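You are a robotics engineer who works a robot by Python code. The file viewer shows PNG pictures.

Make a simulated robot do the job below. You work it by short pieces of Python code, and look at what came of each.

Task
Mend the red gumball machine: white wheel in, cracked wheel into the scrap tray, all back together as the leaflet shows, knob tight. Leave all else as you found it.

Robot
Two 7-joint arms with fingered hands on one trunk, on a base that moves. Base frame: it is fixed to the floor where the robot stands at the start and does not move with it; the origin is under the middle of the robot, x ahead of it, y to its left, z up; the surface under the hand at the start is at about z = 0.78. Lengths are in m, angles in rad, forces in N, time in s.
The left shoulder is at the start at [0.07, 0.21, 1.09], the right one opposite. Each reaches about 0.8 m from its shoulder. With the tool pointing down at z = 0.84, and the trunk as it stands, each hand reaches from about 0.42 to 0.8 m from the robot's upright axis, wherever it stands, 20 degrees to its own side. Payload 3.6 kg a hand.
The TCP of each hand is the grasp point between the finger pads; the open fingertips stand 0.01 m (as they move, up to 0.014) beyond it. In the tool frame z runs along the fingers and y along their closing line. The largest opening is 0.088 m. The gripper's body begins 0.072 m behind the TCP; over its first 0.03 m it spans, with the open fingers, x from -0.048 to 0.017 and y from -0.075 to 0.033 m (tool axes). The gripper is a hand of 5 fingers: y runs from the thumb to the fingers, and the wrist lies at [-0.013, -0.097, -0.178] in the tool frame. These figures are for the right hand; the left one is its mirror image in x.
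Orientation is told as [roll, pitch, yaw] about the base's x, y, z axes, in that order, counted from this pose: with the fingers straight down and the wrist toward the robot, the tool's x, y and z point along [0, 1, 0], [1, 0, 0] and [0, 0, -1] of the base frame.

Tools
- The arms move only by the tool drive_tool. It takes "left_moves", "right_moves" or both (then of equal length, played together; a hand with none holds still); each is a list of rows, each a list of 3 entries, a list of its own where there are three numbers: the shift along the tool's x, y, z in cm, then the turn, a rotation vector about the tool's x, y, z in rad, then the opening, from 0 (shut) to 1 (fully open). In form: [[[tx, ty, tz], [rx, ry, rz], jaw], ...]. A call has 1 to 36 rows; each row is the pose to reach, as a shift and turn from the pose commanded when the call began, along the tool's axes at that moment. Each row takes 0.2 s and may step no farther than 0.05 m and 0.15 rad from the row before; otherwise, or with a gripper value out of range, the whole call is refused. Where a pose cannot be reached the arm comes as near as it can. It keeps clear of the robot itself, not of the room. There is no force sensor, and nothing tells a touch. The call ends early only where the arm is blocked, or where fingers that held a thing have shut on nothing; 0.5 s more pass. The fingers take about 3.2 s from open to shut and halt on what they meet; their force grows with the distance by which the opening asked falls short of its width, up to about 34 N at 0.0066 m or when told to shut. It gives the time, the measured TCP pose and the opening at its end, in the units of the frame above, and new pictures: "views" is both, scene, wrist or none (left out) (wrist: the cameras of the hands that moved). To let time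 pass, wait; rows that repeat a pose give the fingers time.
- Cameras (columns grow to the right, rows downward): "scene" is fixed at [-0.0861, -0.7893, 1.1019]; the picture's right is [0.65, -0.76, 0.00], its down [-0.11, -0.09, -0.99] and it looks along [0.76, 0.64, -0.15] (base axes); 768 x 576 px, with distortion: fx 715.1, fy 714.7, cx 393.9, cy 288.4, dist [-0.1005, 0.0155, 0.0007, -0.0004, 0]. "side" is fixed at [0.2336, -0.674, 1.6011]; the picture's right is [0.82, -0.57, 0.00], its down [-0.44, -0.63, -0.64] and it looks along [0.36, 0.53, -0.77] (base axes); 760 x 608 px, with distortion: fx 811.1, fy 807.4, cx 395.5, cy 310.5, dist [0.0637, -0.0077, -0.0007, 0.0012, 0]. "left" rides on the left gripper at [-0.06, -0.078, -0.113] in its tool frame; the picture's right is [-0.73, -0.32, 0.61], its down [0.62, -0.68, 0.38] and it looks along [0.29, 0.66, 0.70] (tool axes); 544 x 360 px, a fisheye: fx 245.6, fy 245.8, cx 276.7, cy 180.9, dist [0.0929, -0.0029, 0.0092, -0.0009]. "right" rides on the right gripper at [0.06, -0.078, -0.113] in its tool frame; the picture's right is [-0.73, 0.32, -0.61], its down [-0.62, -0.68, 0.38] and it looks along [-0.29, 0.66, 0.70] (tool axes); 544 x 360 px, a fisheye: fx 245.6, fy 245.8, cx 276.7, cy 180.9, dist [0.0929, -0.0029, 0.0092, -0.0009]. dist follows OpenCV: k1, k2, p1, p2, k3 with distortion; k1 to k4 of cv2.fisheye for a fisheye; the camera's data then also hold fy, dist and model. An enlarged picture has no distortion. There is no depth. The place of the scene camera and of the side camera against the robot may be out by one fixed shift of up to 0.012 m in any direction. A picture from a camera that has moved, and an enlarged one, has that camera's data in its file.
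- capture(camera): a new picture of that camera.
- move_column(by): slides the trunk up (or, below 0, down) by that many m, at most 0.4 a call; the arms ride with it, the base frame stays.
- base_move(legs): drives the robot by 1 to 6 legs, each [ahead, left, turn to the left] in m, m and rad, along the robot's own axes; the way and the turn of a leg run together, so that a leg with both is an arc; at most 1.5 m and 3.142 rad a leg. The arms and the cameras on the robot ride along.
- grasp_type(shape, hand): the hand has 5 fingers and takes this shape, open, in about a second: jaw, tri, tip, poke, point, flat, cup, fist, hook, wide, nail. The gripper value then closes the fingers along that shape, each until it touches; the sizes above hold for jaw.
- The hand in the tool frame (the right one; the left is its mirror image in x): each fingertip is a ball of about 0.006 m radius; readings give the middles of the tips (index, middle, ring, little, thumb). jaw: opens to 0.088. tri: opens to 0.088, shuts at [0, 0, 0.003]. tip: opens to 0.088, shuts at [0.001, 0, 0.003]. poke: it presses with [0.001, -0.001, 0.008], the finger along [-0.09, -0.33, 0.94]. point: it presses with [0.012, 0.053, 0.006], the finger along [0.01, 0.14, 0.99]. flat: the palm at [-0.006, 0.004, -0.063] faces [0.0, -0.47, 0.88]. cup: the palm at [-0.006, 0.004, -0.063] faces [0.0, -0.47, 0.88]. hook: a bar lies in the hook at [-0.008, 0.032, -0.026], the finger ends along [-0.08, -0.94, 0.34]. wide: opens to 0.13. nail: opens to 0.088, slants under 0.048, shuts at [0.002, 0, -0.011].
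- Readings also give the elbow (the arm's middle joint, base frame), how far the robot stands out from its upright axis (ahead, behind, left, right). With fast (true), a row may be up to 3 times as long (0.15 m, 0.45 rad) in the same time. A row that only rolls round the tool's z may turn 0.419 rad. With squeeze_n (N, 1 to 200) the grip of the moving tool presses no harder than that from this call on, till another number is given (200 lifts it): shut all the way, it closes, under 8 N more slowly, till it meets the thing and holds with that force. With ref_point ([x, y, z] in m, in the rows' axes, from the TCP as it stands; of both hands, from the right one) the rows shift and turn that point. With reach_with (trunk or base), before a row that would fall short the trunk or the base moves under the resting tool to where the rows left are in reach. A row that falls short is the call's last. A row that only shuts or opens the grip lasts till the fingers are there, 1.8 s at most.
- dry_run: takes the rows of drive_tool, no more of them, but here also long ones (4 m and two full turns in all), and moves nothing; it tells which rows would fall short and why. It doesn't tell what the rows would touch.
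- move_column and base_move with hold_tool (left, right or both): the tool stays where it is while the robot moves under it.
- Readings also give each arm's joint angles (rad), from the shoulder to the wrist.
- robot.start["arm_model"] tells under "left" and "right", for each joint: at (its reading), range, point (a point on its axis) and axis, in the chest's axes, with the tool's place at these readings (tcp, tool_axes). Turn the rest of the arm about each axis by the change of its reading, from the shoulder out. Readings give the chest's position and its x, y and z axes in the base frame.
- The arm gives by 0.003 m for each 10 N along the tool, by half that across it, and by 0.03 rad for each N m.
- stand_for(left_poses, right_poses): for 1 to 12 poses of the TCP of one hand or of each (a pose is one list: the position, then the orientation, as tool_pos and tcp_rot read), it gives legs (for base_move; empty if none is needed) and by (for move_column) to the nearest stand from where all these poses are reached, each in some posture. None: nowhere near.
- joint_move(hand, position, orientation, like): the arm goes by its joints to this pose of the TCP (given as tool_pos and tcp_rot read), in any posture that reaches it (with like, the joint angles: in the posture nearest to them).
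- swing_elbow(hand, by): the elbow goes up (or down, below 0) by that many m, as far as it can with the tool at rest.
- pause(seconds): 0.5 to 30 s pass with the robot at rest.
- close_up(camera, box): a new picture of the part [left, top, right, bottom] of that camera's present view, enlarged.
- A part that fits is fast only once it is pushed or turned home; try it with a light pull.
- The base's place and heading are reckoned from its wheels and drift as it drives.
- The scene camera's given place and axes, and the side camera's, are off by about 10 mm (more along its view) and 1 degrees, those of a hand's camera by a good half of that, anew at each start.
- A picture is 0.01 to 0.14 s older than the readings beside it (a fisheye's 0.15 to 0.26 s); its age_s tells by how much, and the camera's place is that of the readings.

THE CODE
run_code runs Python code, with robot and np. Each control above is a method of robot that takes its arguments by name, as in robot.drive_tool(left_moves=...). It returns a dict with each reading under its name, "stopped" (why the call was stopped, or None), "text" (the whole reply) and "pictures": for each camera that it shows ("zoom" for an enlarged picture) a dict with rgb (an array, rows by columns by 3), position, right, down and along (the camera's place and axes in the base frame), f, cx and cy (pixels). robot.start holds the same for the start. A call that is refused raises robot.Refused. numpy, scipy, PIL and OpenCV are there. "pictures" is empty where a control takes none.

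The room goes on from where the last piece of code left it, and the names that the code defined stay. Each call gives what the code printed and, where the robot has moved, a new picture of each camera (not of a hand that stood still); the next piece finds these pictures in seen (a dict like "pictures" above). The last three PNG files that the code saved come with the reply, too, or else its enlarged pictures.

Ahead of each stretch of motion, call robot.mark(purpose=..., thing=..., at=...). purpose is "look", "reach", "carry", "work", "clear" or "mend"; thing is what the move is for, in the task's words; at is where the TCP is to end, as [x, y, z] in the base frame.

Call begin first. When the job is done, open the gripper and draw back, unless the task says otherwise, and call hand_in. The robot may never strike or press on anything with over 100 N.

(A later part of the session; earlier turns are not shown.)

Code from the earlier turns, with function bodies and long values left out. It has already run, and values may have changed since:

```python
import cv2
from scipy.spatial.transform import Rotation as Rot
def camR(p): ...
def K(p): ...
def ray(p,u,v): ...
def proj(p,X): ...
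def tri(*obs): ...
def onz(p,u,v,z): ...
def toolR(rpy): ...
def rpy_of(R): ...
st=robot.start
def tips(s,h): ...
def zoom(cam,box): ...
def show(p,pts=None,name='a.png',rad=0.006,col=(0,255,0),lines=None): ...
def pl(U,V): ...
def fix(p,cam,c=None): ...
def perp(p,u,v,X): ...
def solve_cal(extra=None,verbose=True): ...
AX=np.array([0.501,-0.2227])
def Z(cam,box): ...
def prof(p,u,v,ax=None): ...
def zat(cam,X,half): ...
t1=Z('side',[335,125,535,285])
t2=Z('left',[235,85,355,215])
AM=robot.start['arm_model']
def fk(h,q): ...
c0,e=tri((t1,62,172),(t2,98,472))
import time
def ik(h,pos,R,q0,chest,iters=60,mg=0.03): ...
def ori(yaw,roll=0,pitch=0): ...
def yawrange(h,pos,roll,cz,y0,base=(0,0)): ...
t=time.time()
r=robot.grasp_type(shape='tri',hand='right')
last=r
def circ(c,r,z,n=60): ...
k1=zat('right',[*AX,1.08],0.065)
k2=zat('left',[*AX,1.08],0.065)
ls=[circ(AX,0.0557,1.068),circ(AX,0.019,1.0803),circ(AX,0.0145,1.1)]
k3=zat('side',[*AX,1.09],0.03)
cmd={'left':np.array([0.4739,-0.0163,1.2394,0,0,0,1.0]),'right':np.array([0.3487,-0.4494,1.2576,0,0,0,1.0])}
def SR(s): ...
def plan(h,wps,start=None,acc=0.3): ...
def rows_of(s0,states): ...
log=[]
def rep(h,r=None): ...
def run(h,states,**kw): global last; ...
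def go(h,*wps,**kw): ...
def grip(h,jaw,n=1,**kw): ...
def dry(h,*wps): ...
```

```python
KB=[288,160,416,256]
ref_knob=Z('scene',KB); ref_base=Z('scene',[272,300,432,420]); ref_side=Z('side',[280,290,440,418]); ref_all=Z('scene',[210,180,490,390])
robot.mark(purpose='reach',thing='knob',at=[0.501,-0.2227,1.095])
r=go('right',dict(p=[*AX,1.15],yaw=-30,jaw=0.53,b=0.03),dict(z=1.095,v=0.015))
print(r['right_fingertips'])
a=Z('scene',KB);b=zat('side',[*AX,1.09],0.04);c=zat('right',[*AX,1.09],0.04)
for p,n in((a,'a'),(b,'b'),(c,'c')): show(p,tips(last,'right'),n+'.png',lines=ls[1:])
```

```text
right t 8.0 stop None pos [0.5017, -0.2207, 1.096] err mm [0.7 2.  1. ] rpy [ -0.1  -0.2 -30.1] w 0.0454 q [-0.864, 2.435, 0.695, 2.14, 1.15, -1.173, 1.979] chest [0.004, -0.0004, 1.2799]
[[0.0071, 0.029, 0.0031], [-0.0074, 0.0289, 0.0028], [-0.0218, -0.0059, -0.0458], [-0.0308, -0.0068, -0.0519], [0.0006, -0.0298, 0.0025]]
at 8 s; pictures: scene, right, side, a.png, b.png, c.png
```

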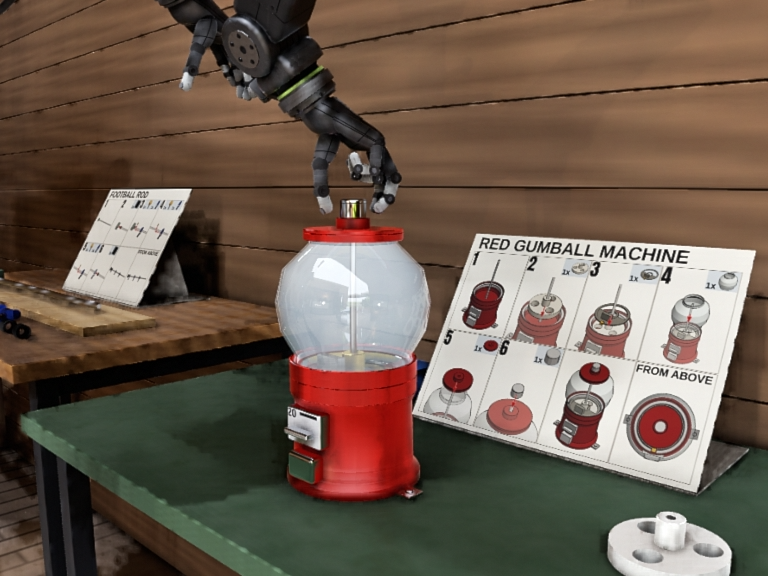

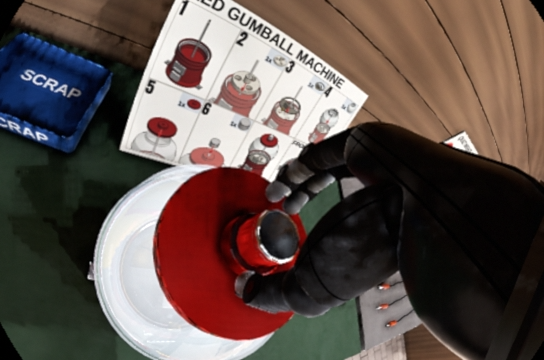

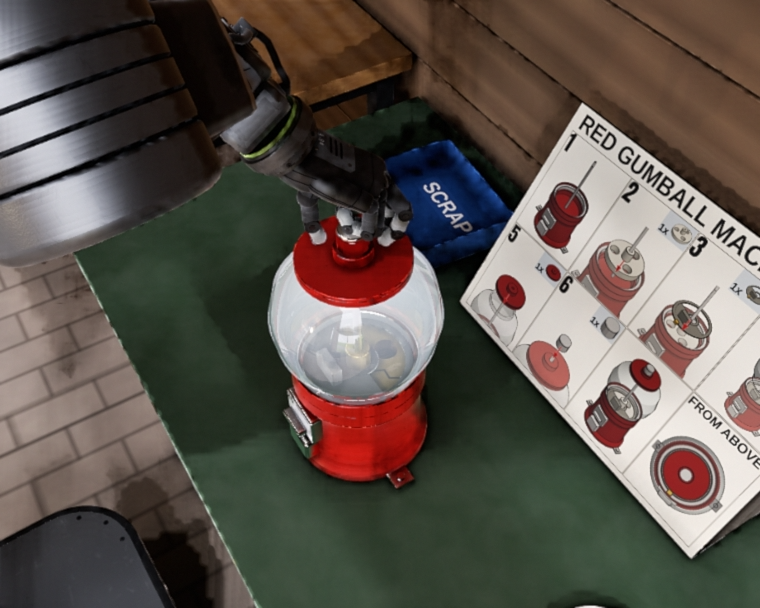

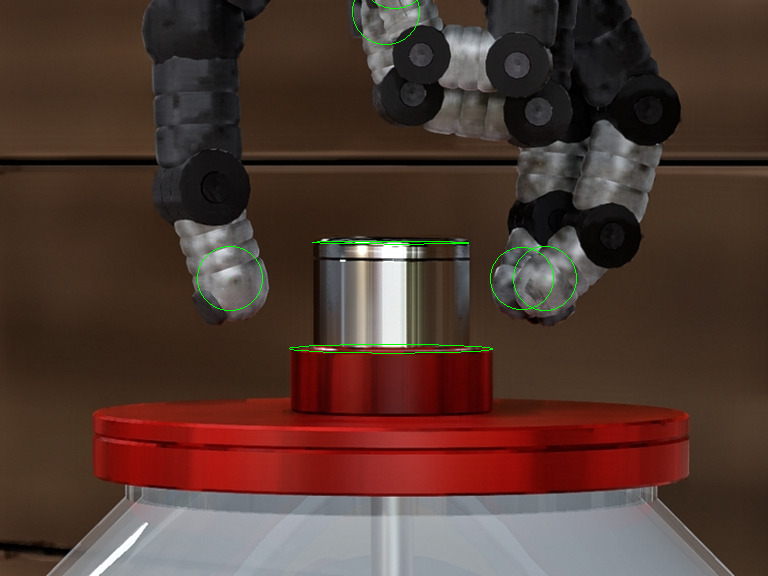

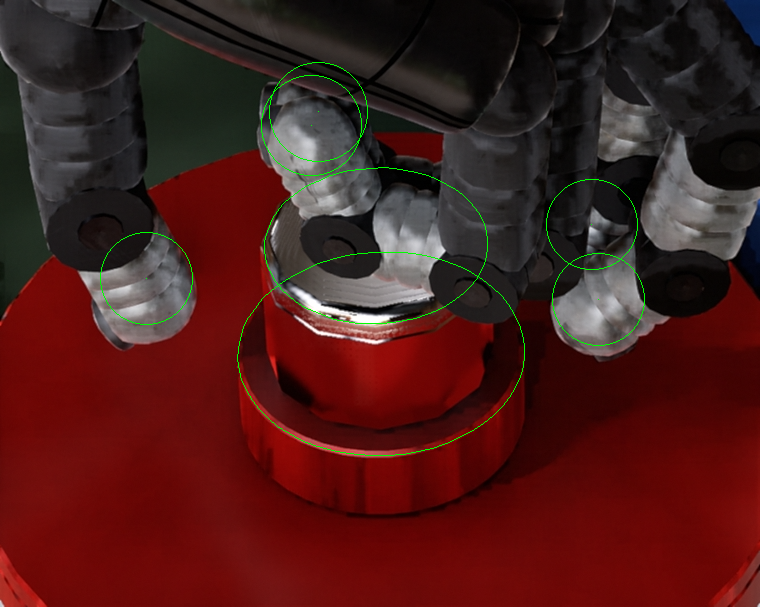

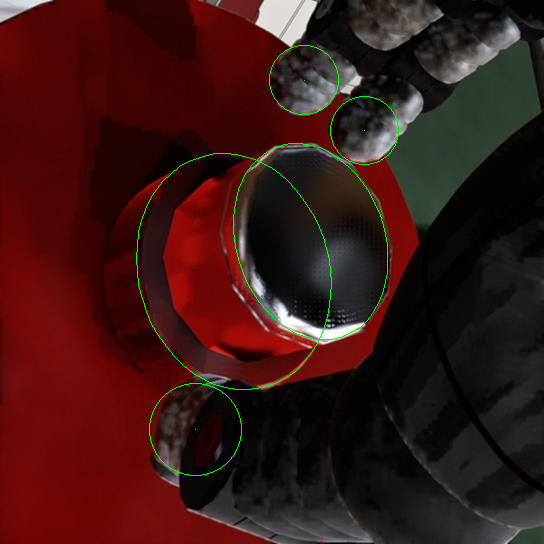

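```python
cmd['right'][:3]+=[0.0004,0.0012,0.0003]
robot.mark(purpose='work',thing='knob',at=[0.501,-0.2227,1.094])
go('right',dict(p=[*AX,1.094],jaw=0.42))
grip('right',0.0)
a=Z('scene',KB);show(a,tips(last,'right'),'a.png',lines=ls[1:])
dry('right',dict(yaw=120,w=0.28))
go('right',dict(yaw=120,w=0.28))
print(last['right_fingertips'])
b=Z('scene',KB);c=zat('right',[*AX,1.09],0.04)
for p,n in((b,'b'),(c,'c')): show(p,tips(last,'right'),n+'.png',lines=ls[1:])
```

```text
right t 9.5 stop None pos [0.4995, -0.2221, 1.0946] err mm [-1.5  0.6  0.6] rpy [ -0.1  -0.2 -30.1] w 0.0365 q [-0.86, 2.429, 0.691, 2.149, 1.145, -1.175, 1.981] chest [0.0041, -0.0004, 1.2799]
right t 11.2 stop None pos [0.4981, -0.2233, 1.0943] err mm [-2.9 -0.6  0.3] rpy [ -0.1  -0.2 -30. ] w 0.0171 q [-0.86, 2.428, 0.689, 2.149, 1.145, -1.176, 1.981] chest [0.0022, -0.0009, 1.279]
  tips [[0.0092, 0.0172, 0.0026], [-0.0077, 0.0166, 0.0033], [-0.0206, -0.0059, -0.0508], [-0.03, -0.007, -0.0562], [0.0009, -0.0147, 0.0024]]
13 rows: every row is in reach
right fingertips at the last pose, as now bent (base frame): [[0.483, -0.213, 1.091], [0.498, -0.206, 1.091], [0.521, -0.218, 1.145], [0.529, -0.214, 1.15], [0.507, -0.236, 1.092]]
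right t 14.4 stop None pos [0.5018, -0.223, 1.0949] err mm [ 0.8 -0.3  0.9] rpy [ -0.3  -0.2 119.8] w 0.017 q [-1.147, 2.386, 0.855, 1.408, 2.63, -1.321, -1.82] chest [0.0051, -0.0014, 1.2796]
[[0.005, 0.017, 0.0028], [-0.0094, 0.0162, 0.0032], [-0.021, -0.003, -0.055], [-0.031, -0.0053, -0.0597], [-0.0057, -0.0145, 0.0013]]
at 14 s; pictures: scene, right, side, a.png, b.png, c.png
```

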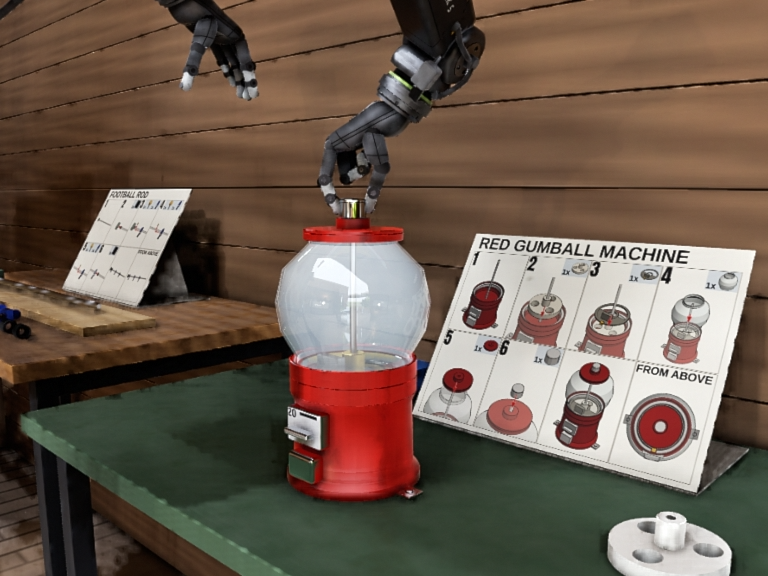

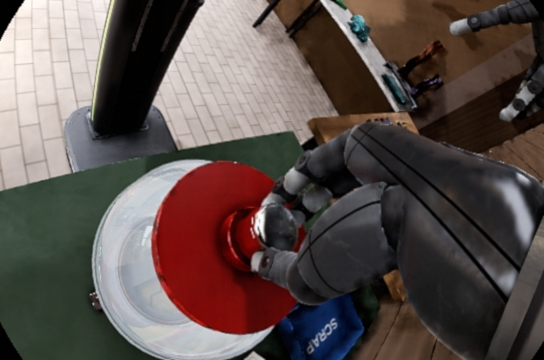

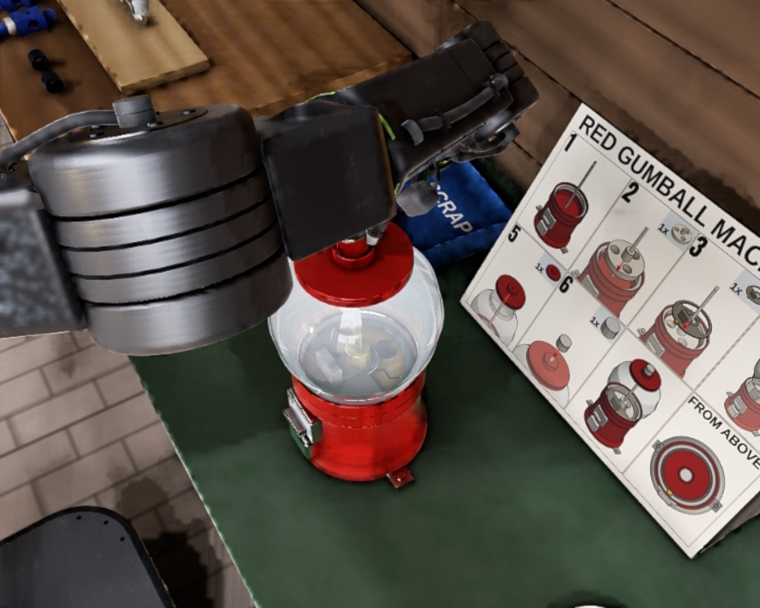

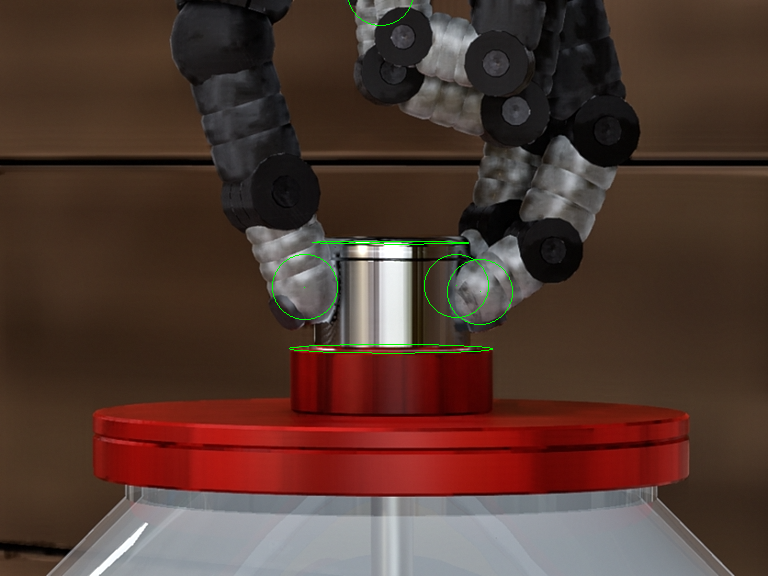

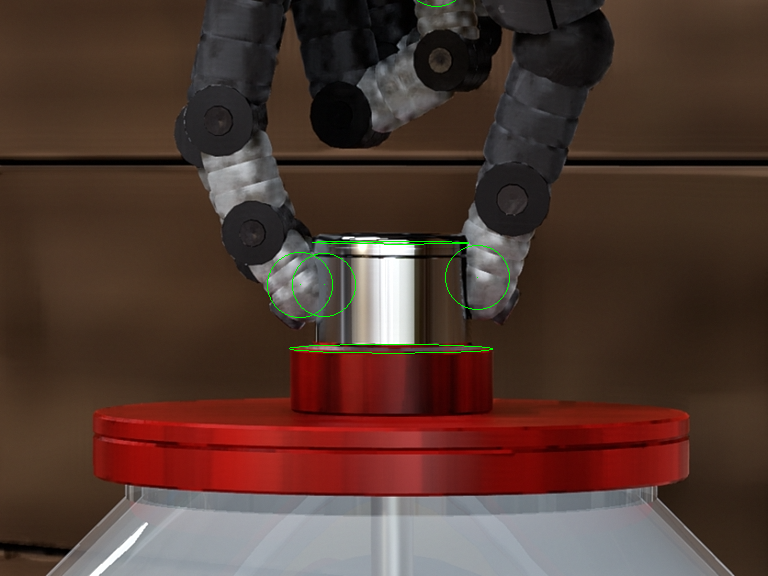

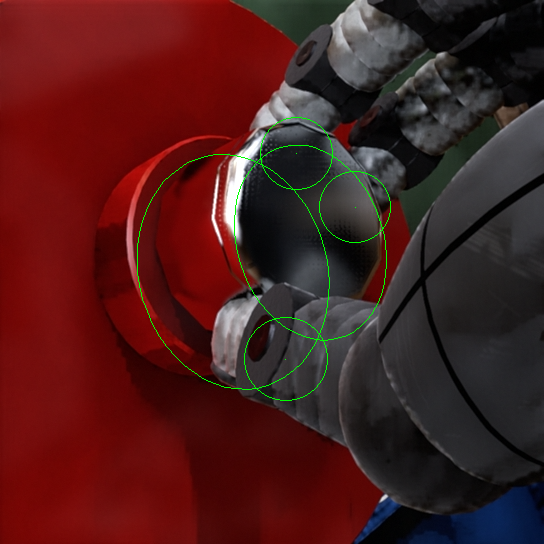

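```python
def gray(p): return cv2.cvtColor(p['rgb'],cv2.COLOR_RGB2GRAY).astype(float)
def knob_h(p=None):
    p=p or Z('scene',KB); out=[]
    for q in (ref_knob,p):
        g=gray(q)[150:300,372:410].mean(1); d=np.abs(np.diff(g)); 
        # dark seam line under the cap
        s=-(g[3:-3]-0.5*(g[:-6]+g[6:]))*(np.minimum(g[:-6],g[6:])>90); i=np.argmax(s); w=np.maximum(s[i-1:i+2],0)
        out.append(153+i+(w@[-1,0,1])/max(w.sum(),1e-6))
    return np.round(out,1),round((out[0]-out[1])/5.35,2)
print(knob_h(b))
def stroke(y0,y1,z0,z1,sq=None):
    grip('right',0.48)
    go('right',dict(yaw=y0,z=z0,w=0.34))
    grip('right',0.0,**({'squeeze_n':sq} if sq else {}))
    go('right',dict(yaw=y1,z=z1,w=0.3))
try:
    stroke(-30,120,1.0945,1.0965,sq=20)
except robot.Refused as e: print('refused',e)
b=Z('scene',KB);c=zat('right',[*AX,1.09],0.04);print(knob_h(b))
for p,n in((b,'b'),(c,'c')): show(p,tips(last,'right'),n+'.png',lines=ls[1:])
```

```text
(array([259.1, 256.1]), np.float64(0.57))
right t 16.2 stop None pos [0.499, -0.224, 1.0943] err mm [-2.  -1.3  0.3] rpy [ -0.1   0.1 120. ] w 0.0424 q [-1.147, 2.389, 0.853, 1.408, 2.627, -1.325, -1.813] chest [0.0045, -0.0005, 1.2802]
  tips [[0.0071, 0.0279, 0.0049], [-0.0085, 0.0274, 0.0027], [-0.0204, -0.0058, -0.0471], [-0.0298, -0.0066, -0.0524], [-0.0003, -0.0281, 0.0015]]
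right t 19.7 stop None pos [0.5009, -0.2215, 1.0949] err mm [-0.1  1.2  0.4] rpy [  0.1   0.1 -30.1] w 0.0424 q [-0.829, 2.463, 0.642, 2.143, 1.161, -1.126, 2.0] chest [0.0042, -0.0001, 1.2802]
right t 21.5 stop None pos [0.5011, -0.2213, 1.0947] err mm [0.1 1.4 0.2] rpy [  0.1   0.1 -30. ] w 0.0191 q [-0.827, 2.461, 0.642, 2.145, 1.161, -1.126, 2.0] chest [0.005, -0.0002, 1.2802]
  tips [[0.0081, 0.0159, 0.0044], [-0.0082, 0.0162, 0.0029], [-0.0213, -0.0064, -0.0516], [-0.0302, -0.0062, -0.0554], [0.0015, -0.0168, 0.0012]]
right t 24.6 stop None pos [0.5, -0.2239, 1.0943] err mm [-1.  -1.2 -2.2] rpy [ -0.1  -0.3 120. ] w 0.0182 q [-1.168, 2.375, 0.897, 1.407, 2.604, -1.342, -1.799] chest [0.0051, -0.0012, 1.2793]
(array([259.1, 253.2]), np.float64(1.11))
at 25 s; pictures: scene, side, b.png, c.png
```

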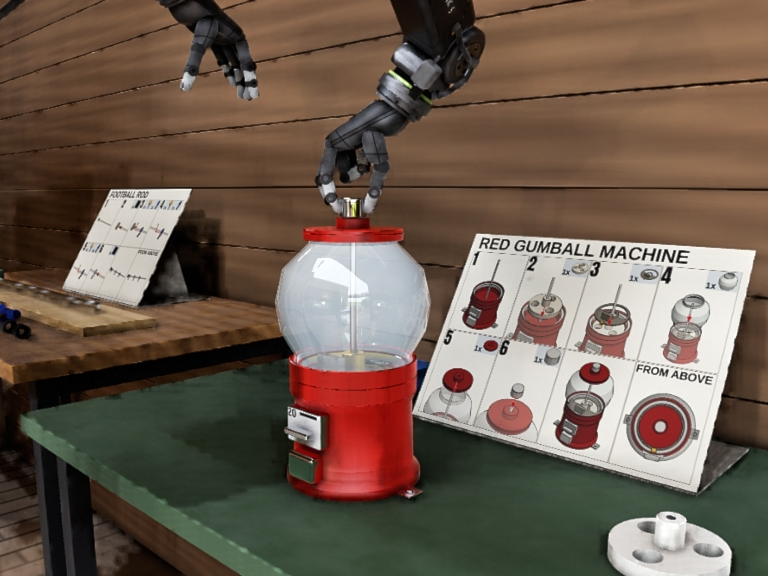

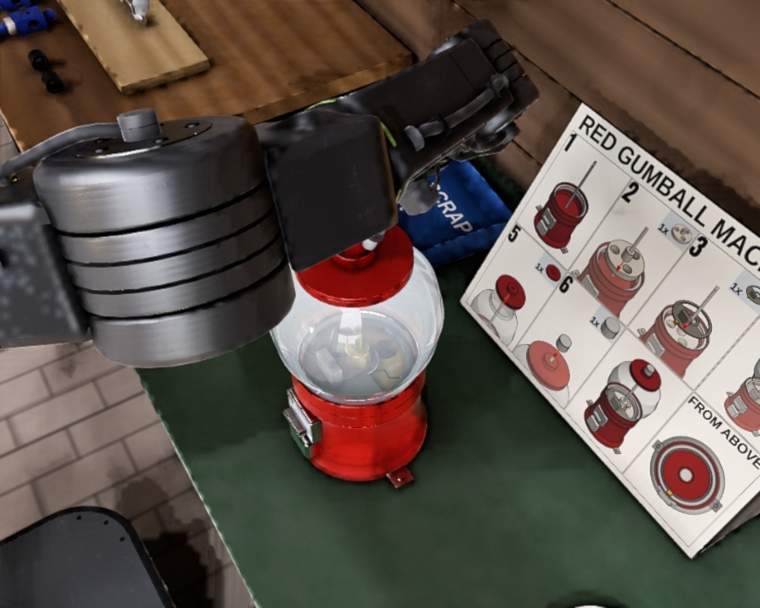

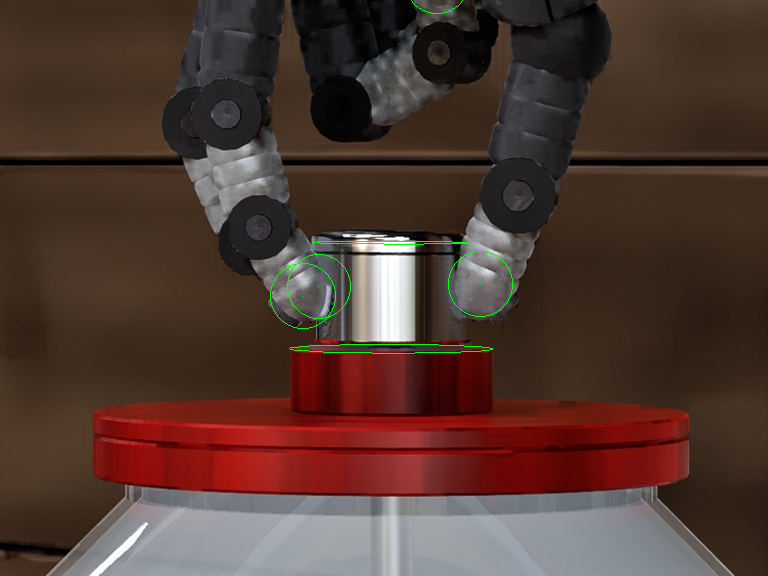

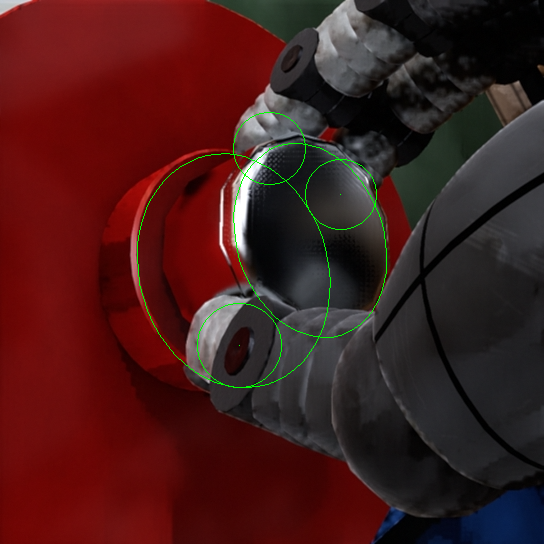

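```python
hk=1.11;nst=2
for i in range(3):
    z0=1.094+hk/1000
    stroke(-30,120,z0,z0+0.0025)
    nst+=1;b=Z('scene',KB);h=knob_h(b);print('stroke',nst,h)
    d=h[1]-hk;hk=h[1]
    if not 0.3<d<0.85: break
c=zat('right',[*AX,1.09],0.04)
for p,n in((b,'b'),(c,'c')): show(p,None,n+'.png',lines=ls[1:])
```

```text
right t 26.5 stop None pos [0.5001, -0.2226, 1.0973] err mm [-0.9  0.1  0.8] rpy [ -0.1  -0.3 120. ] w 0.0427 q [-1.166, 2.377, 0.899, 1.403, 2.604, -1.346, -1.798] chest [0.0041, -0.0019, 1.2798]
  tips [[0.0071, 0.027, 0.0045], [-0.007, 0.0274, 0.0023], [-0.0211, -0.0058, -0.0465], [-0.0303, -0.0058, -0.053], [-0.0005, -0.0279, 0.0023]]
right t 29.9 stop None pos [0.5014, -0.2214, 1.0955] err mm [0.4 1.3 0.4] rpy [  0.2   0.  -30.1] w 0.0427 q [-0.829, 2.457, 0.649, 2.145, 1.161, -1.131, 1.997] chest [0.0037, -0.0015, 1.2802]
right t 31.8 stop None pos [0.5017, -0.2213, 1.0951] err mm [ 0.7  1.4 -0. ] rpy [  0.2   0.  -30.1] w 0.0189 q [-0.829, 2.457, 0.648, 2.145, 1.161, -1.129, 1.995] chest [0.0042, -0.0016, 1.2802]
  tips [[0.0091, 0.0145, 0.0029], [-0.0092, 0.0154, 0.0024], [-0.0209, -0.0053, -0.0512], [-0.0305, -0.0071, -0.0565], [-0.0001, -0.0169, 0.0015]]
right t 34.9 stop None pos [0.5005, -0.223, 1.0965] err mm [-0.5 -0.3 -1.1] rpy [ -0.3  -0.5 120.3] w 0.0181 q [-1.168, 2.37, 0.906, 1.415, 2.595, -1.342, -1.794] chest [0.0049, -0.0018, 1.2804]
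stroke 3 (array([259.1, 250.4]), np.float64(1.64))
right t 36.7 stop None pos [0.5001, -0.2225, 1.0988] err mm [-0.9  0.2  1.2] rpy [  0.   -0.1 120.1] w 0.0424 q [-1.166, 2.372, 0.904, 1.412, 2.594, -1.344, -1.789] chest [0.0045, -0.0007, 1.2796]
  tips [[0.0082, 0.0271, 0.0028], [-0.0082, 0.0267, 0.0029], [-0.0217, -0.0057, -0.0466], [-0.0296, -0.0066, -0.0531], [0.0001, -0.0271, 0.0017]]
right t 40.2 stop None pos [0.5008, -0.2225, 1.0948] err mm [-0.2  0.2 -0.8] rpy [  0.2   0.  -30.1] w 0.0424 q [-0.822, 2.461, 0.641, 2.147, 1.164, -1.126, 1.997] chest [0.0042, -0.0004, 1.2791]
right t 42.1 stop None pos [0.501, -0.223, 1.0943] err mm [ 0.  -0.3 -1.3] rpy [  0.1   0.1 -30. ] w 0.0183 q [-0.822, 2.461, 0.639, 2.149, 1.164, -1.126, 1.997] chest [0.0048, -0.0008, 1.2791]
  tips [[0.0079, 0.0166, 0.0034], [-0.0084, 0.0163, 0.0032], [-0.0211, -0.0058, -0.0513], [-0.0299, -0.0068, -0.0557], [-0.0011, -0.0174, 0.0019]]
right t 45.2 stop None pos [0.5018, -0.2234, 1.0968] err mm [ 0.8 -0.7 -1.3] rpy [ -0.2  -0.3 119.9] w 0.0178 q [-1.159, 2.375, 0.887, 1.41, 2.609, -1.337, -1.801] chest [0.0056, -0.0005, 1.2799]
stroke 4 (array([259.1, 247.8]), np.float64(2.13))
right t 47.0 stop None pos [0.5007, -0.2241, 1.0985] err mm [-0.3 -1.4  0.4] rpy [ -0.1  -0.2 119.7] w 0.0423 q [-1.155, 2.377, 0.887, 1.408, 2.608, -1.34, -1.796] chest [0.0037, -0.0017, 1.2799]
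  tips [[0.0076, 0.0266, 0.0037], [-0.0071, 0.0268, 0.0036], [-0.0214, -0.0056, -0.0475], [-0.0307, -0.0074, -0.0513], [0.0002, -0.0279, 0.0025]]
right t 50.8 stop None pos [0.4983, -0.2239, 1.0969] err mm [-2.7 -1.2  0.8] rpy [  0.1   0.1 -29.7] w 0.0423 q [-0.833, 2.442, 0.658, 2.152, 1.157, -1.143, 1.986] chest [0.0031, -0.0005, 1.2795]
right t 52.7 stop None pos [0.4987, -0.2239, 1.0967] err mm [-2.3 -1.2  0.6] rpy [  0.1   0.  -29.7] w 0.021 q [-0.831, 2.442, 0.658, 2.154, 1.155, -1.143, 1.986] chest [0.0037, -0.0009, 1.2798]
  tips [[0.008, 0.018, 0.0034], [-0.0078, 0.017, 0.003], [-0.0209, -0.0052, -0.0508], [-0.03, -0.0071, -0.0559], [-0.0002, -0.0175, 0.0021]]
right t 56.0 stop None pos [0.5009, -0.2229, 1.0973] err mm [-0.1 -0.2 -1.3] rpy [ -0.1  -0.4 119.9] w 0.0192 q [-1.168, 2.37, 0.908, 1.41, 2.599, -1.346, -1.792] chest [0.0059, -0.0024, 1.2799]
stroke 5 (array([259.1, 244.8]), np.float64(2.68))
at 56 s; pictures: scene, side, b.png, c.png
```

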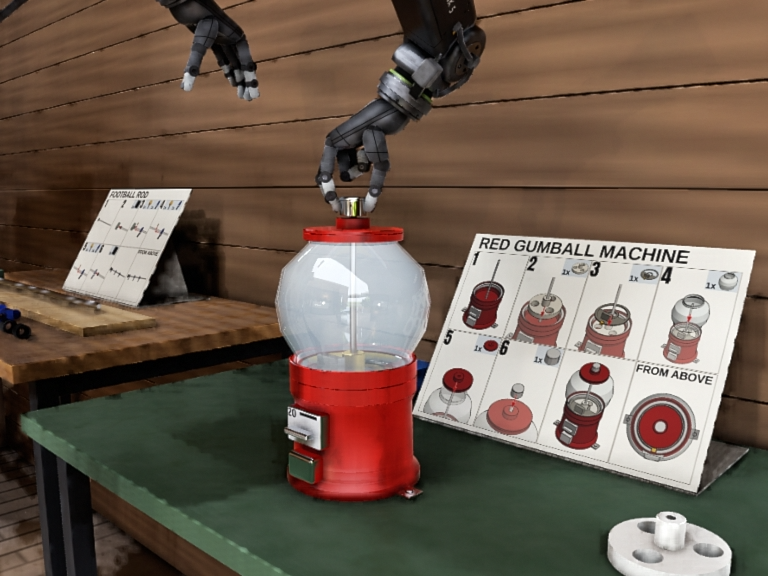

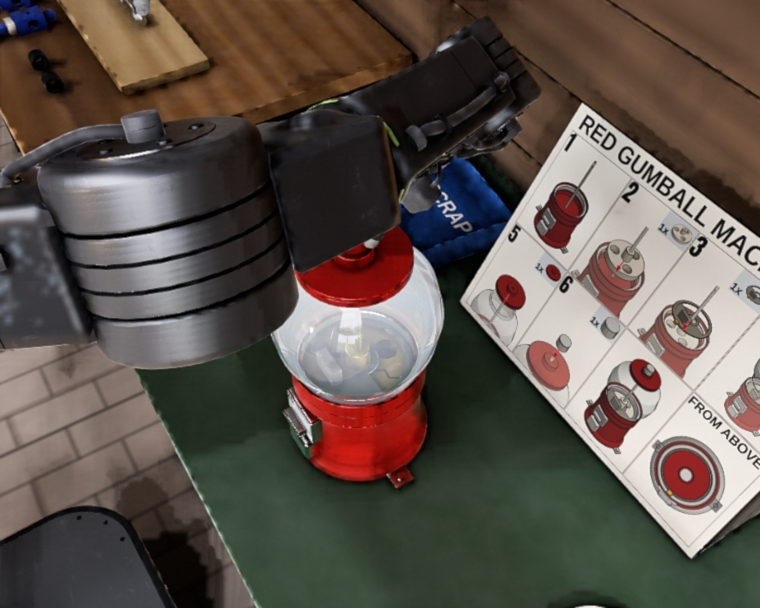

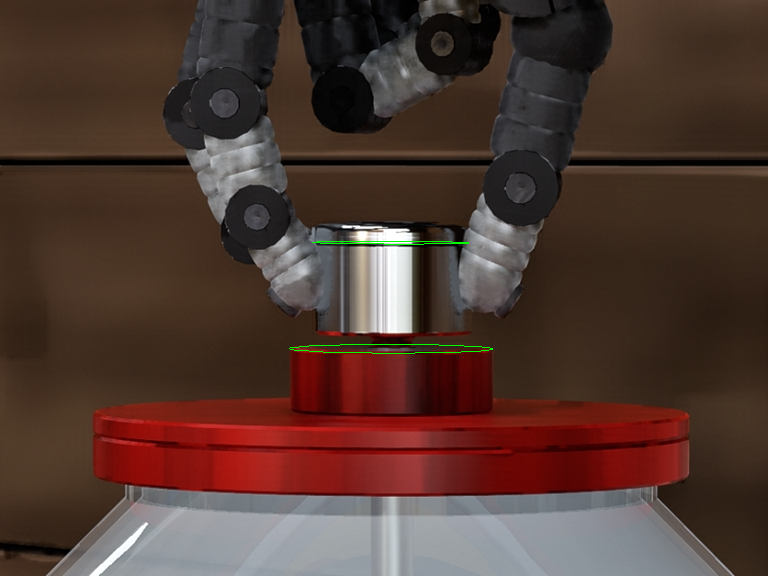

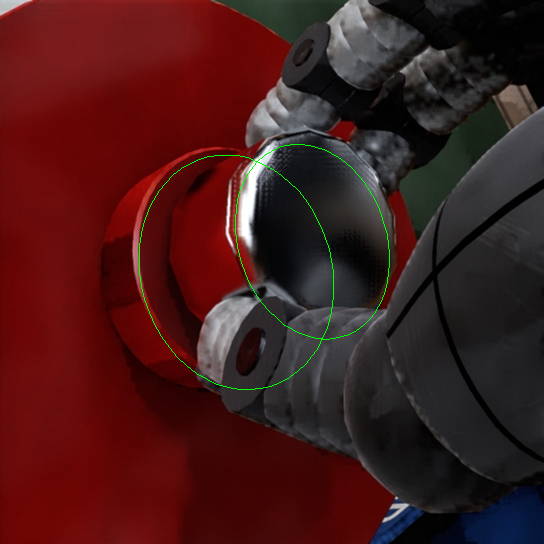

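```python
def rep(h,r=None,full=False):
    r=r or last
    print(h,'t',r['time_s'],r['stopped'] or '','pos',r[h+'_tool_pos'],'err',np.round((np.array(r[h+'_tool_pos'])-cmd[h][:3])*1000,1),'rpy',np.round(np.degrees(r[h+'_tcp_rot']),1),'w',r[h+'_grip_width'],*(['q',r[h+'_joint angles'],'elbow',r[h+'_elbow'],'chest',r['chest position']] if full else []))
for i in range(4):
    z0=1.094+hk/1000
    stroke(-30,120,z0,z0+0.0025)
    nst+=1;b=Z('scene',KB);h=knob_h(b);print('stroke',nst,h)
    d=h[1]-hk;hk=h[1]
    if not 0.35<d<0.75: break
c=zat('right',[*AX,1.09],0.04)
for p,n in((b,'b'),(c,'c')): show(p,None,n+'.png',lines=ls[1:])
```

```text
right t 57.6  pos [0.4998, -0.2221, 1.0997] err [-1.2  0.6  1.1] rpy [  0.1  -0.1 119.9] w 0.042
  tips [[0.0066, 0.0269, 0.004], [-0.0072, 0.0265, 0.0036], [-0.0202, -0.0071, -0.0474], [-0.0305, -0.0072, -0.0528], [0.0001, -0.0281, 0.0036]]
right t 61.1  pos [0.4988, -0.2227, 1.0971] err [-2.2  0.   0.4] rpy [  0.1   0.2 -30.1] w 0.042
right t 63.0  pos [0.4991, -0.2231, 1.0969] err [-1.9 -0.4  0.2] rpy [  0.1   0.1 -30.1] w 0.018
  tips [[0.0074, 0.0171, 0.0039], [-0.008, 0.0156, 0.0033], [-0.0199, -0.0052, -0.0525], [-0.0308, -0.0054, -0.0562], [-0.0002, -0.0168, 0.0035]]
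right t 66.3  pos [0.5004, -0.2233, 1.098] err [-0.6 -0.6 -1.2] rpy [  0.1  -0.2 120.1] w 0.0172
stroke 6 (array([259.1, 241.9]), np.float64(3.23))
right t 68.2  pos [0.4991, -0.2227, 1.1002] err [-1.9  0.   1. ] rpy [  0.1  -0.3 120. ] w 0.0431
  tips [[0.0078, 0.027, 0.0034], [-0.0073, 0.0268, 0.0028], [-0.0214, -0.0062, -0.0476], [-0.0308, -0.0077, -0.0523], [0.0002, -0.028, 0.0021]]
right t 71.7  pos [0.4996, -0.2229, 1.0997] err [-1.4 -0.2  2.5] rpy [  0.3   0.1 -29.9] w 0.0431
right t 73.5  pos [0.4999, -0.2246, 1.0983] err [-1.1 -1.9  1.1] rpy [  0.2   0.1 -29.7] w 0.02
  tips [[0.0079, 0.0172, 0.0026], [-0.0072, 0.0159, 0.0034], [-0.0208, -0.0065, -0.0506], [-0.0301, -0.0062, -0.0561], [-0.0013, -0.0165, 0.0022]]
right t 76.8  pos [0.5029, -0.223, 1.0993] err [ 1.9 -0.3 -0.4] rpy [ -0.1  -0.3 120. ] w 0.019
stroke 7 (array([259.1, 239. ]), np.float64(3.76))
right t 78.5  pos [0.5011, -0.2228, 1.1004] err [ 0.1 -0.1  0.7] rpy [ -0.1  -0.2 120. ] w 0.0426
  tips [[0.0071, 0.0274, 0.0037], [-0.0092, 0.0265, 0.0047], [-0.0209, -0.0065, -0.0467], [-0.0303, -0.0067, -0.0531], [-0.0004, -0.0282, 0.0032]]
right t 82.1  pos [0.4996, -0.2237, 1.0977] err [-1.4 -1.  -0.1] rpy [  0.1   0.1 -29.9] w 0.0422
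right t 84.0  pos [0.4998, -0.2234, 1.0972] err [-1.2 -0.7 -0.6] rpy [ -0.1   0.1 -29.8] w 0.0193
  tips [[0.0087, 0.0164, 0.0027], [-0.0086, 0.0162, 0.0021], [-0.0216, -0.0061, -0.0512], [-0.0298, -0.0067, -0.0571], [0.0014, -0.0182, 0.0018]]
right t 87.2  pos [0.5008, -0.2233, 1.0982] err [-0.2 -0.6 -2.1] rpy [ -0.1  -0.2 119.9] w 0.0187
stroke 8 (array([259.1, 236.1]), np.float64(4.31))
right t 89.0  pos [0.499, -0.2225, 1.0997] err [-2.   0.2 -0.6] rpy [ -0.1  -0.2 120. ] w 0.0417
  tips [[0.0076, 0.0266, 0.0024], [-0.0064, 0.0265, 0.004], [-0.0212, -0.0059, -0.0472], [-0.0306, -0.0071, -0.0523], [0.0006, -0.0278, 0.0033]]
right t 92.4  pos [0.4987, -0.2234, 1.0967] err [-2.3 -0.7 -1.6] rpy [  0.2  -0.1 -30.1] w 0.0417
right t 94.3  pos [0.4986, -0.2251, 1.098] err [-2.4 -2.4 -0.3] rpy [  0.1  -0.1 -30.1] w 0.0208
  tips [[0.0068, 0.0177, 0.0031], [-0.0081, 0.0157, 0.0034], [-0.0209, -0.0062, -0.0513], [-0.0302, -0.0065, -0.0566], [0.0002, -0.0167, 0.0021]]
right t 97.4  pos [0.5022, -0.2218, 1.0993] err [ 1.2  0.9 -1.5] rpy [ -0.1  -0.1 119.6] w 0.0176
stroke 9 (array([259.1, 233.2]), np.float64(4.85))
at 97 s; pictures: scene, side, b.png, c.png
```

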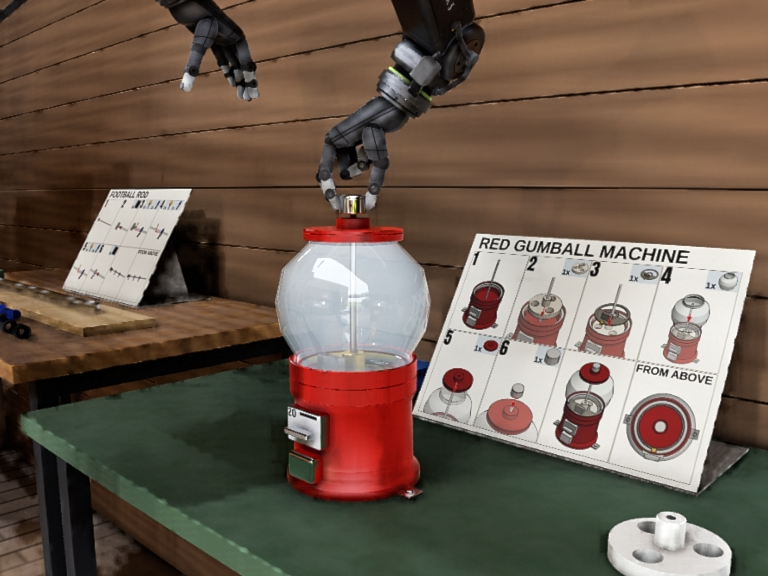

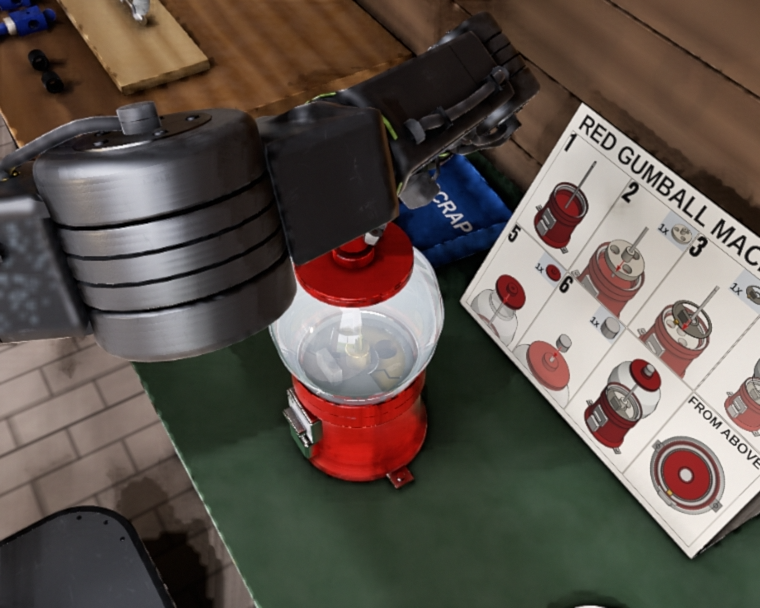

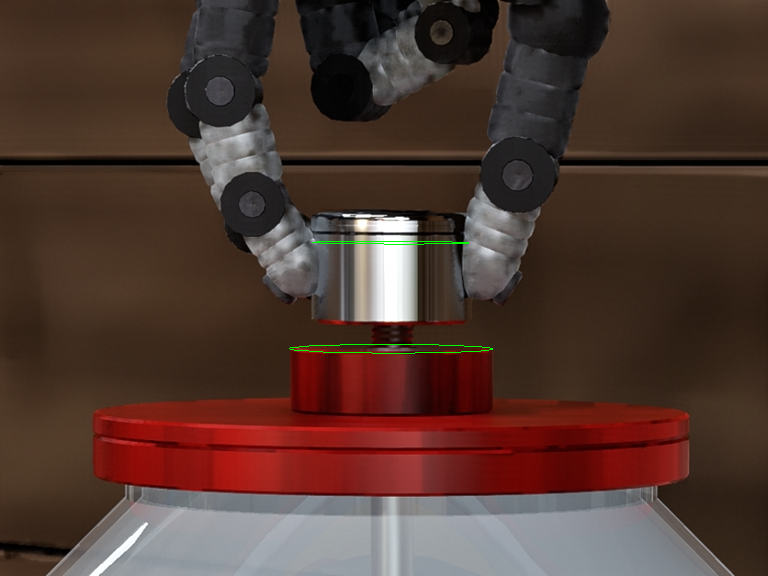

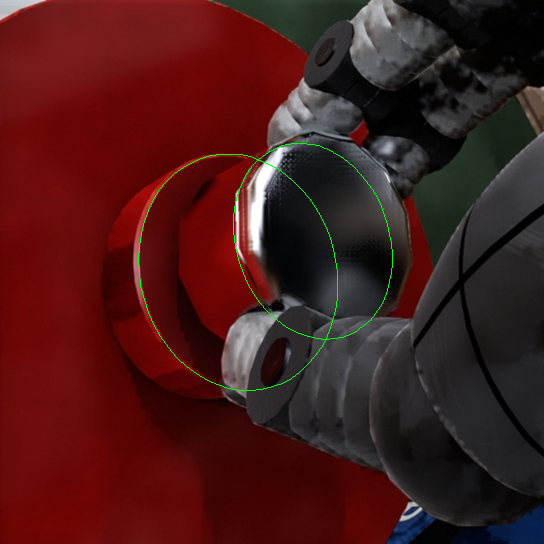

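```python
dry('right',dict(yaw=-40,w=0.34,b=0),dict(yaw=125,w=0.3))
for i in range(4):
    z0=1.094+hk/1000
    stroke(-40,125,z0,z0+0.0025)
    nst+=1;b=Z('scene',KB);h=knob_h(b);print('stroke',nst,h)
    d=h[1]-hk;hk=h[1]
    if not 0.42<d<0.78: break
c=zat('right',[*AX,1.09],0.04)
for p,n in((b,'b'),(c,'c')): show(p,None,n+'.png',lines=ls[1:])
```

```text
22 rows: every row is in reach
right fingertips at the last pose, as now bent (base frame): [[0.484, -0.214, 1.098], [0.497, -0.207, 1.097], [0.52, -0.214, 1.156], [0.528, -0.209, 1.16], [0.509, -0.237, 1.099]]
right t 99.1  pos [0.5, -0.2228, 1.1022] err [-1.  -0.1  1.4] rpy [  0.1  -0.1 119.7] w 0.0427
  tips [[0.006, 0.0268, 0.0031], [-0.0067, 0.0264, 0.0027], [-0.0215, -0.0057, -0.0469], [-0.0313, -0.0057, -0.0531], [-0.0006, -0.0281, 0.0018]]
right t 102.5  pos [0.4996, -0.2234, 1.099] err [-1.4 -0.7  0.1] rpy [  0.1   0.1 -39.8] w 0.0427
right t 104.3  pos [0.4998, -0.2233, 1.099] err [-1.2 -0.6  0.1] rpy [  0.    0.1 -40.2] w 0.0195
  tips [[0.0081, 0.0162, 0.0037], [-0.0073, 0.0154, 0.0031], [-0.0208, -0.0063, -0.0512], [-0.0299, -0.0068, -0.0559], [0.001, -0.0185, 0.0027]]
right t 107.6  pos [0.4997, -0.2229, 1.1004] err [-1.3 -0.2 -1. ] rpy [ -0.1   0.  125. ] w 0.0191
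stroke 10 (array([259.1, 219.9]), np.float64(7.34))
at 108 s; pictures: scene, right, side, b.png, c.png
```

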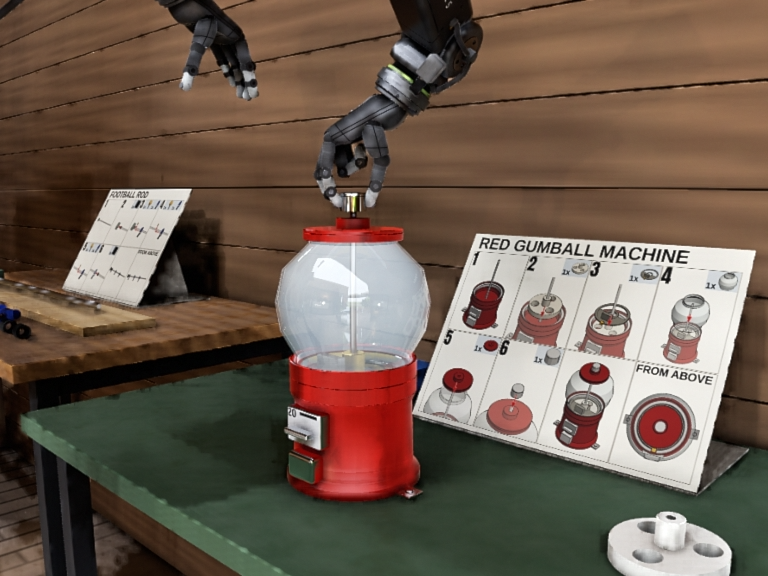

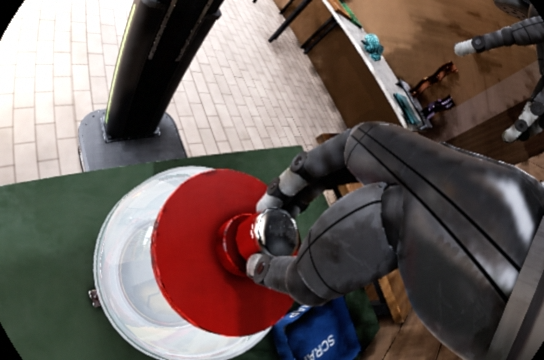

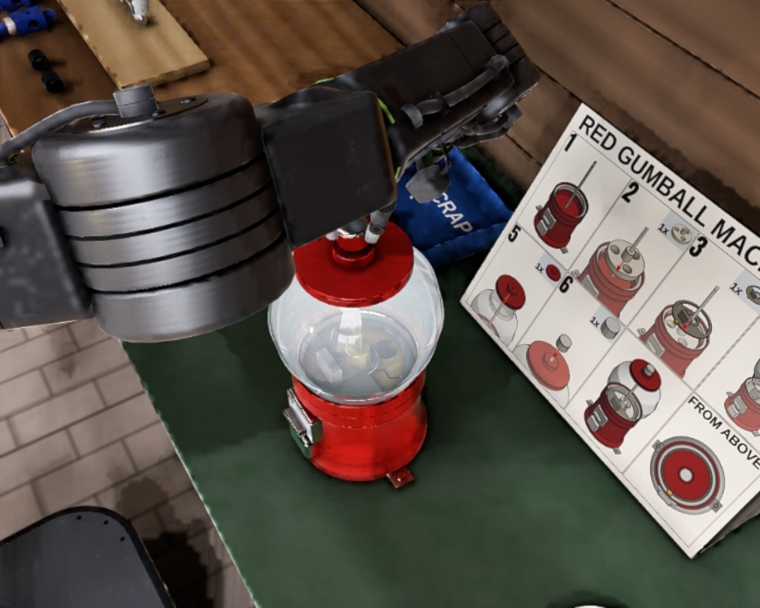

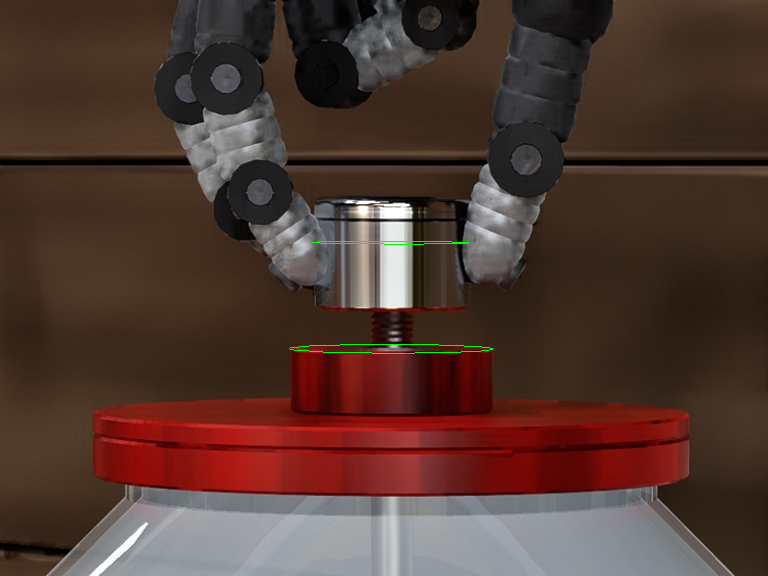

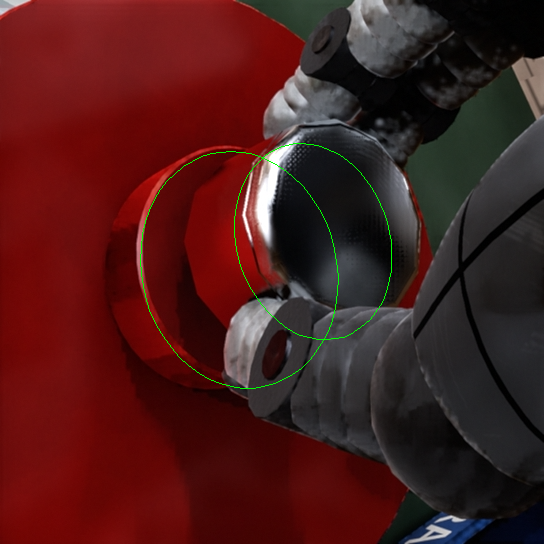

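```python
KP=np.array([0.575,-0.435]);TZ=0.779
wps=[dict(z=1.118,v=0.008,b=0.002),dict(z=1.15,v=0.02,b=0.02),dict(p=[0.565,-0.42,1.10],yaw=60,b=0.06),dict(p=[*KP,0.825],yaw=15,b=0.01),dict(z=0.7927,v=0.008)]
dry('right',*wps)
robot.mark(purpose='carry',thing='knob',at=[*KP,0.7927])
go('right',*wps);rep('right',full=True)
a=zat('scene',[*KP,0.795],0.04);b=Z('scene',KB);c=zat('side',[*AX,1.08],0.03)
show(a,None,'a.png',lines=[circ(KP,0.0145,TZ)]);show(b,None,'b.png');show(c,None,'c.png')
ref_lid=b;ref_lid_side=c
```

```text
27 rows: right hand would fall short: row 16, 17, 18, 19, 20, 21, 22, 23, 24, 25, 26, 27 (row 16: joint 1, 5 at its end (1 is at the shoulder); short by 0.005 m and 0.017 rad; another posture of the arm reaches the last pose; with reach_with the robot looks for a place from which the rows are in reach)
right fingertips at the last pose, as now bent (base frame): [[0.586, -0.424, 0.79], [0.591, -0.438, 0.79], [0.575, -0.458, 0.848], [0.577, -0.467, 0.852], [0.556, -0.44, 0.791]]
right t 111.6  pos [0.5647, -0.4237, 1.021] err [-10.3  11.3 228.3] rpy [ 0.1  0.2 47. ] w 0.0189
time_s: 111.6
left_tool_pos: [0.474, -0.0148, 1.2403]
left_tcp_rot: [0.001, 0.002, -0.001]
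left_grip_width: 0.0876
left_shape: jaw
left_fingertips: [[-0.0053, 0.049, 0.0026], [0.0084, 0.0499, 0.0031], [0.0229, 0.0504, -0.0002], [0.0355, 0.0477, -0.016], [-0.0001, -0.05, 0.0004]]
left_joint angles: [2.161, 0.34, -1.74, 1.902, 1.457, -1.41, 1.574]
left_elbow: [0.3216, 0.2875, 1.4429]
right_tool_pos: [0.5647, -0.4237, 1.021]
right_tcp_rot: [0.001, 0.004, 0.821]
right_grip_width: 0.0189
right_shape: tri
right_fingertips: [[0.0083, 0.0143, 0.0028], [-0.0073, 0.0154, 0.0031], [-0.0221, -0.0039, -0.0547], [-0.0308, -0.0052, -0.0585], [0.0002, -0.0173, 0.0024]]
right_joint angles: [-1.164, 2.15, 0.55, 1.176, 2.819, -0.77, -1.347]
right_elbow: [0.2474, -0.4568, 1.3271]
right hand out of reach, approached as far as the arm can: row 16 (row 16: joint 1, 5 at its end (1 is at the shoulder); short by 0.01 m and 0.035 rad)
right joints allow a turn about the tool's z of: [0.873, 0.0]
trunk travel left (down, up): [-0.815, 0.125]
robot x, y, heading: [0.002, 0.0011, -0.003]
stands out: [0.617, 0.267, 0.342, 0.564]
chest position: [0.0031, -0.0018, 1.278]
chest axes: [[1.0, 0.0, -0.0029], [0.0, 1.0, 0.0013], [0.0029, -0.0013, 1.0]]
Traceback (most recent call last):
  File "code25", line 6, in <module>
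    go('right',*wps);rep('right',full=True)
    ~~^^^^^^^^^^^^^^
  File "code18", line 51, in go
    def go(h,*wps,**kw): return run(h,plan(h,wps),**kw)
                                ~~~^^^^^^^^^^^^^^^^^^^^
  File "code18", line 49, in run
    rep(h);print(r['text']);raise RuntimeError('stopped')
                            ^^^^^^^^^^^^^^^^^^^^^^^^^^^^^
RuntimeError: stopped
at 112 s; pictures: scene, right, side
```

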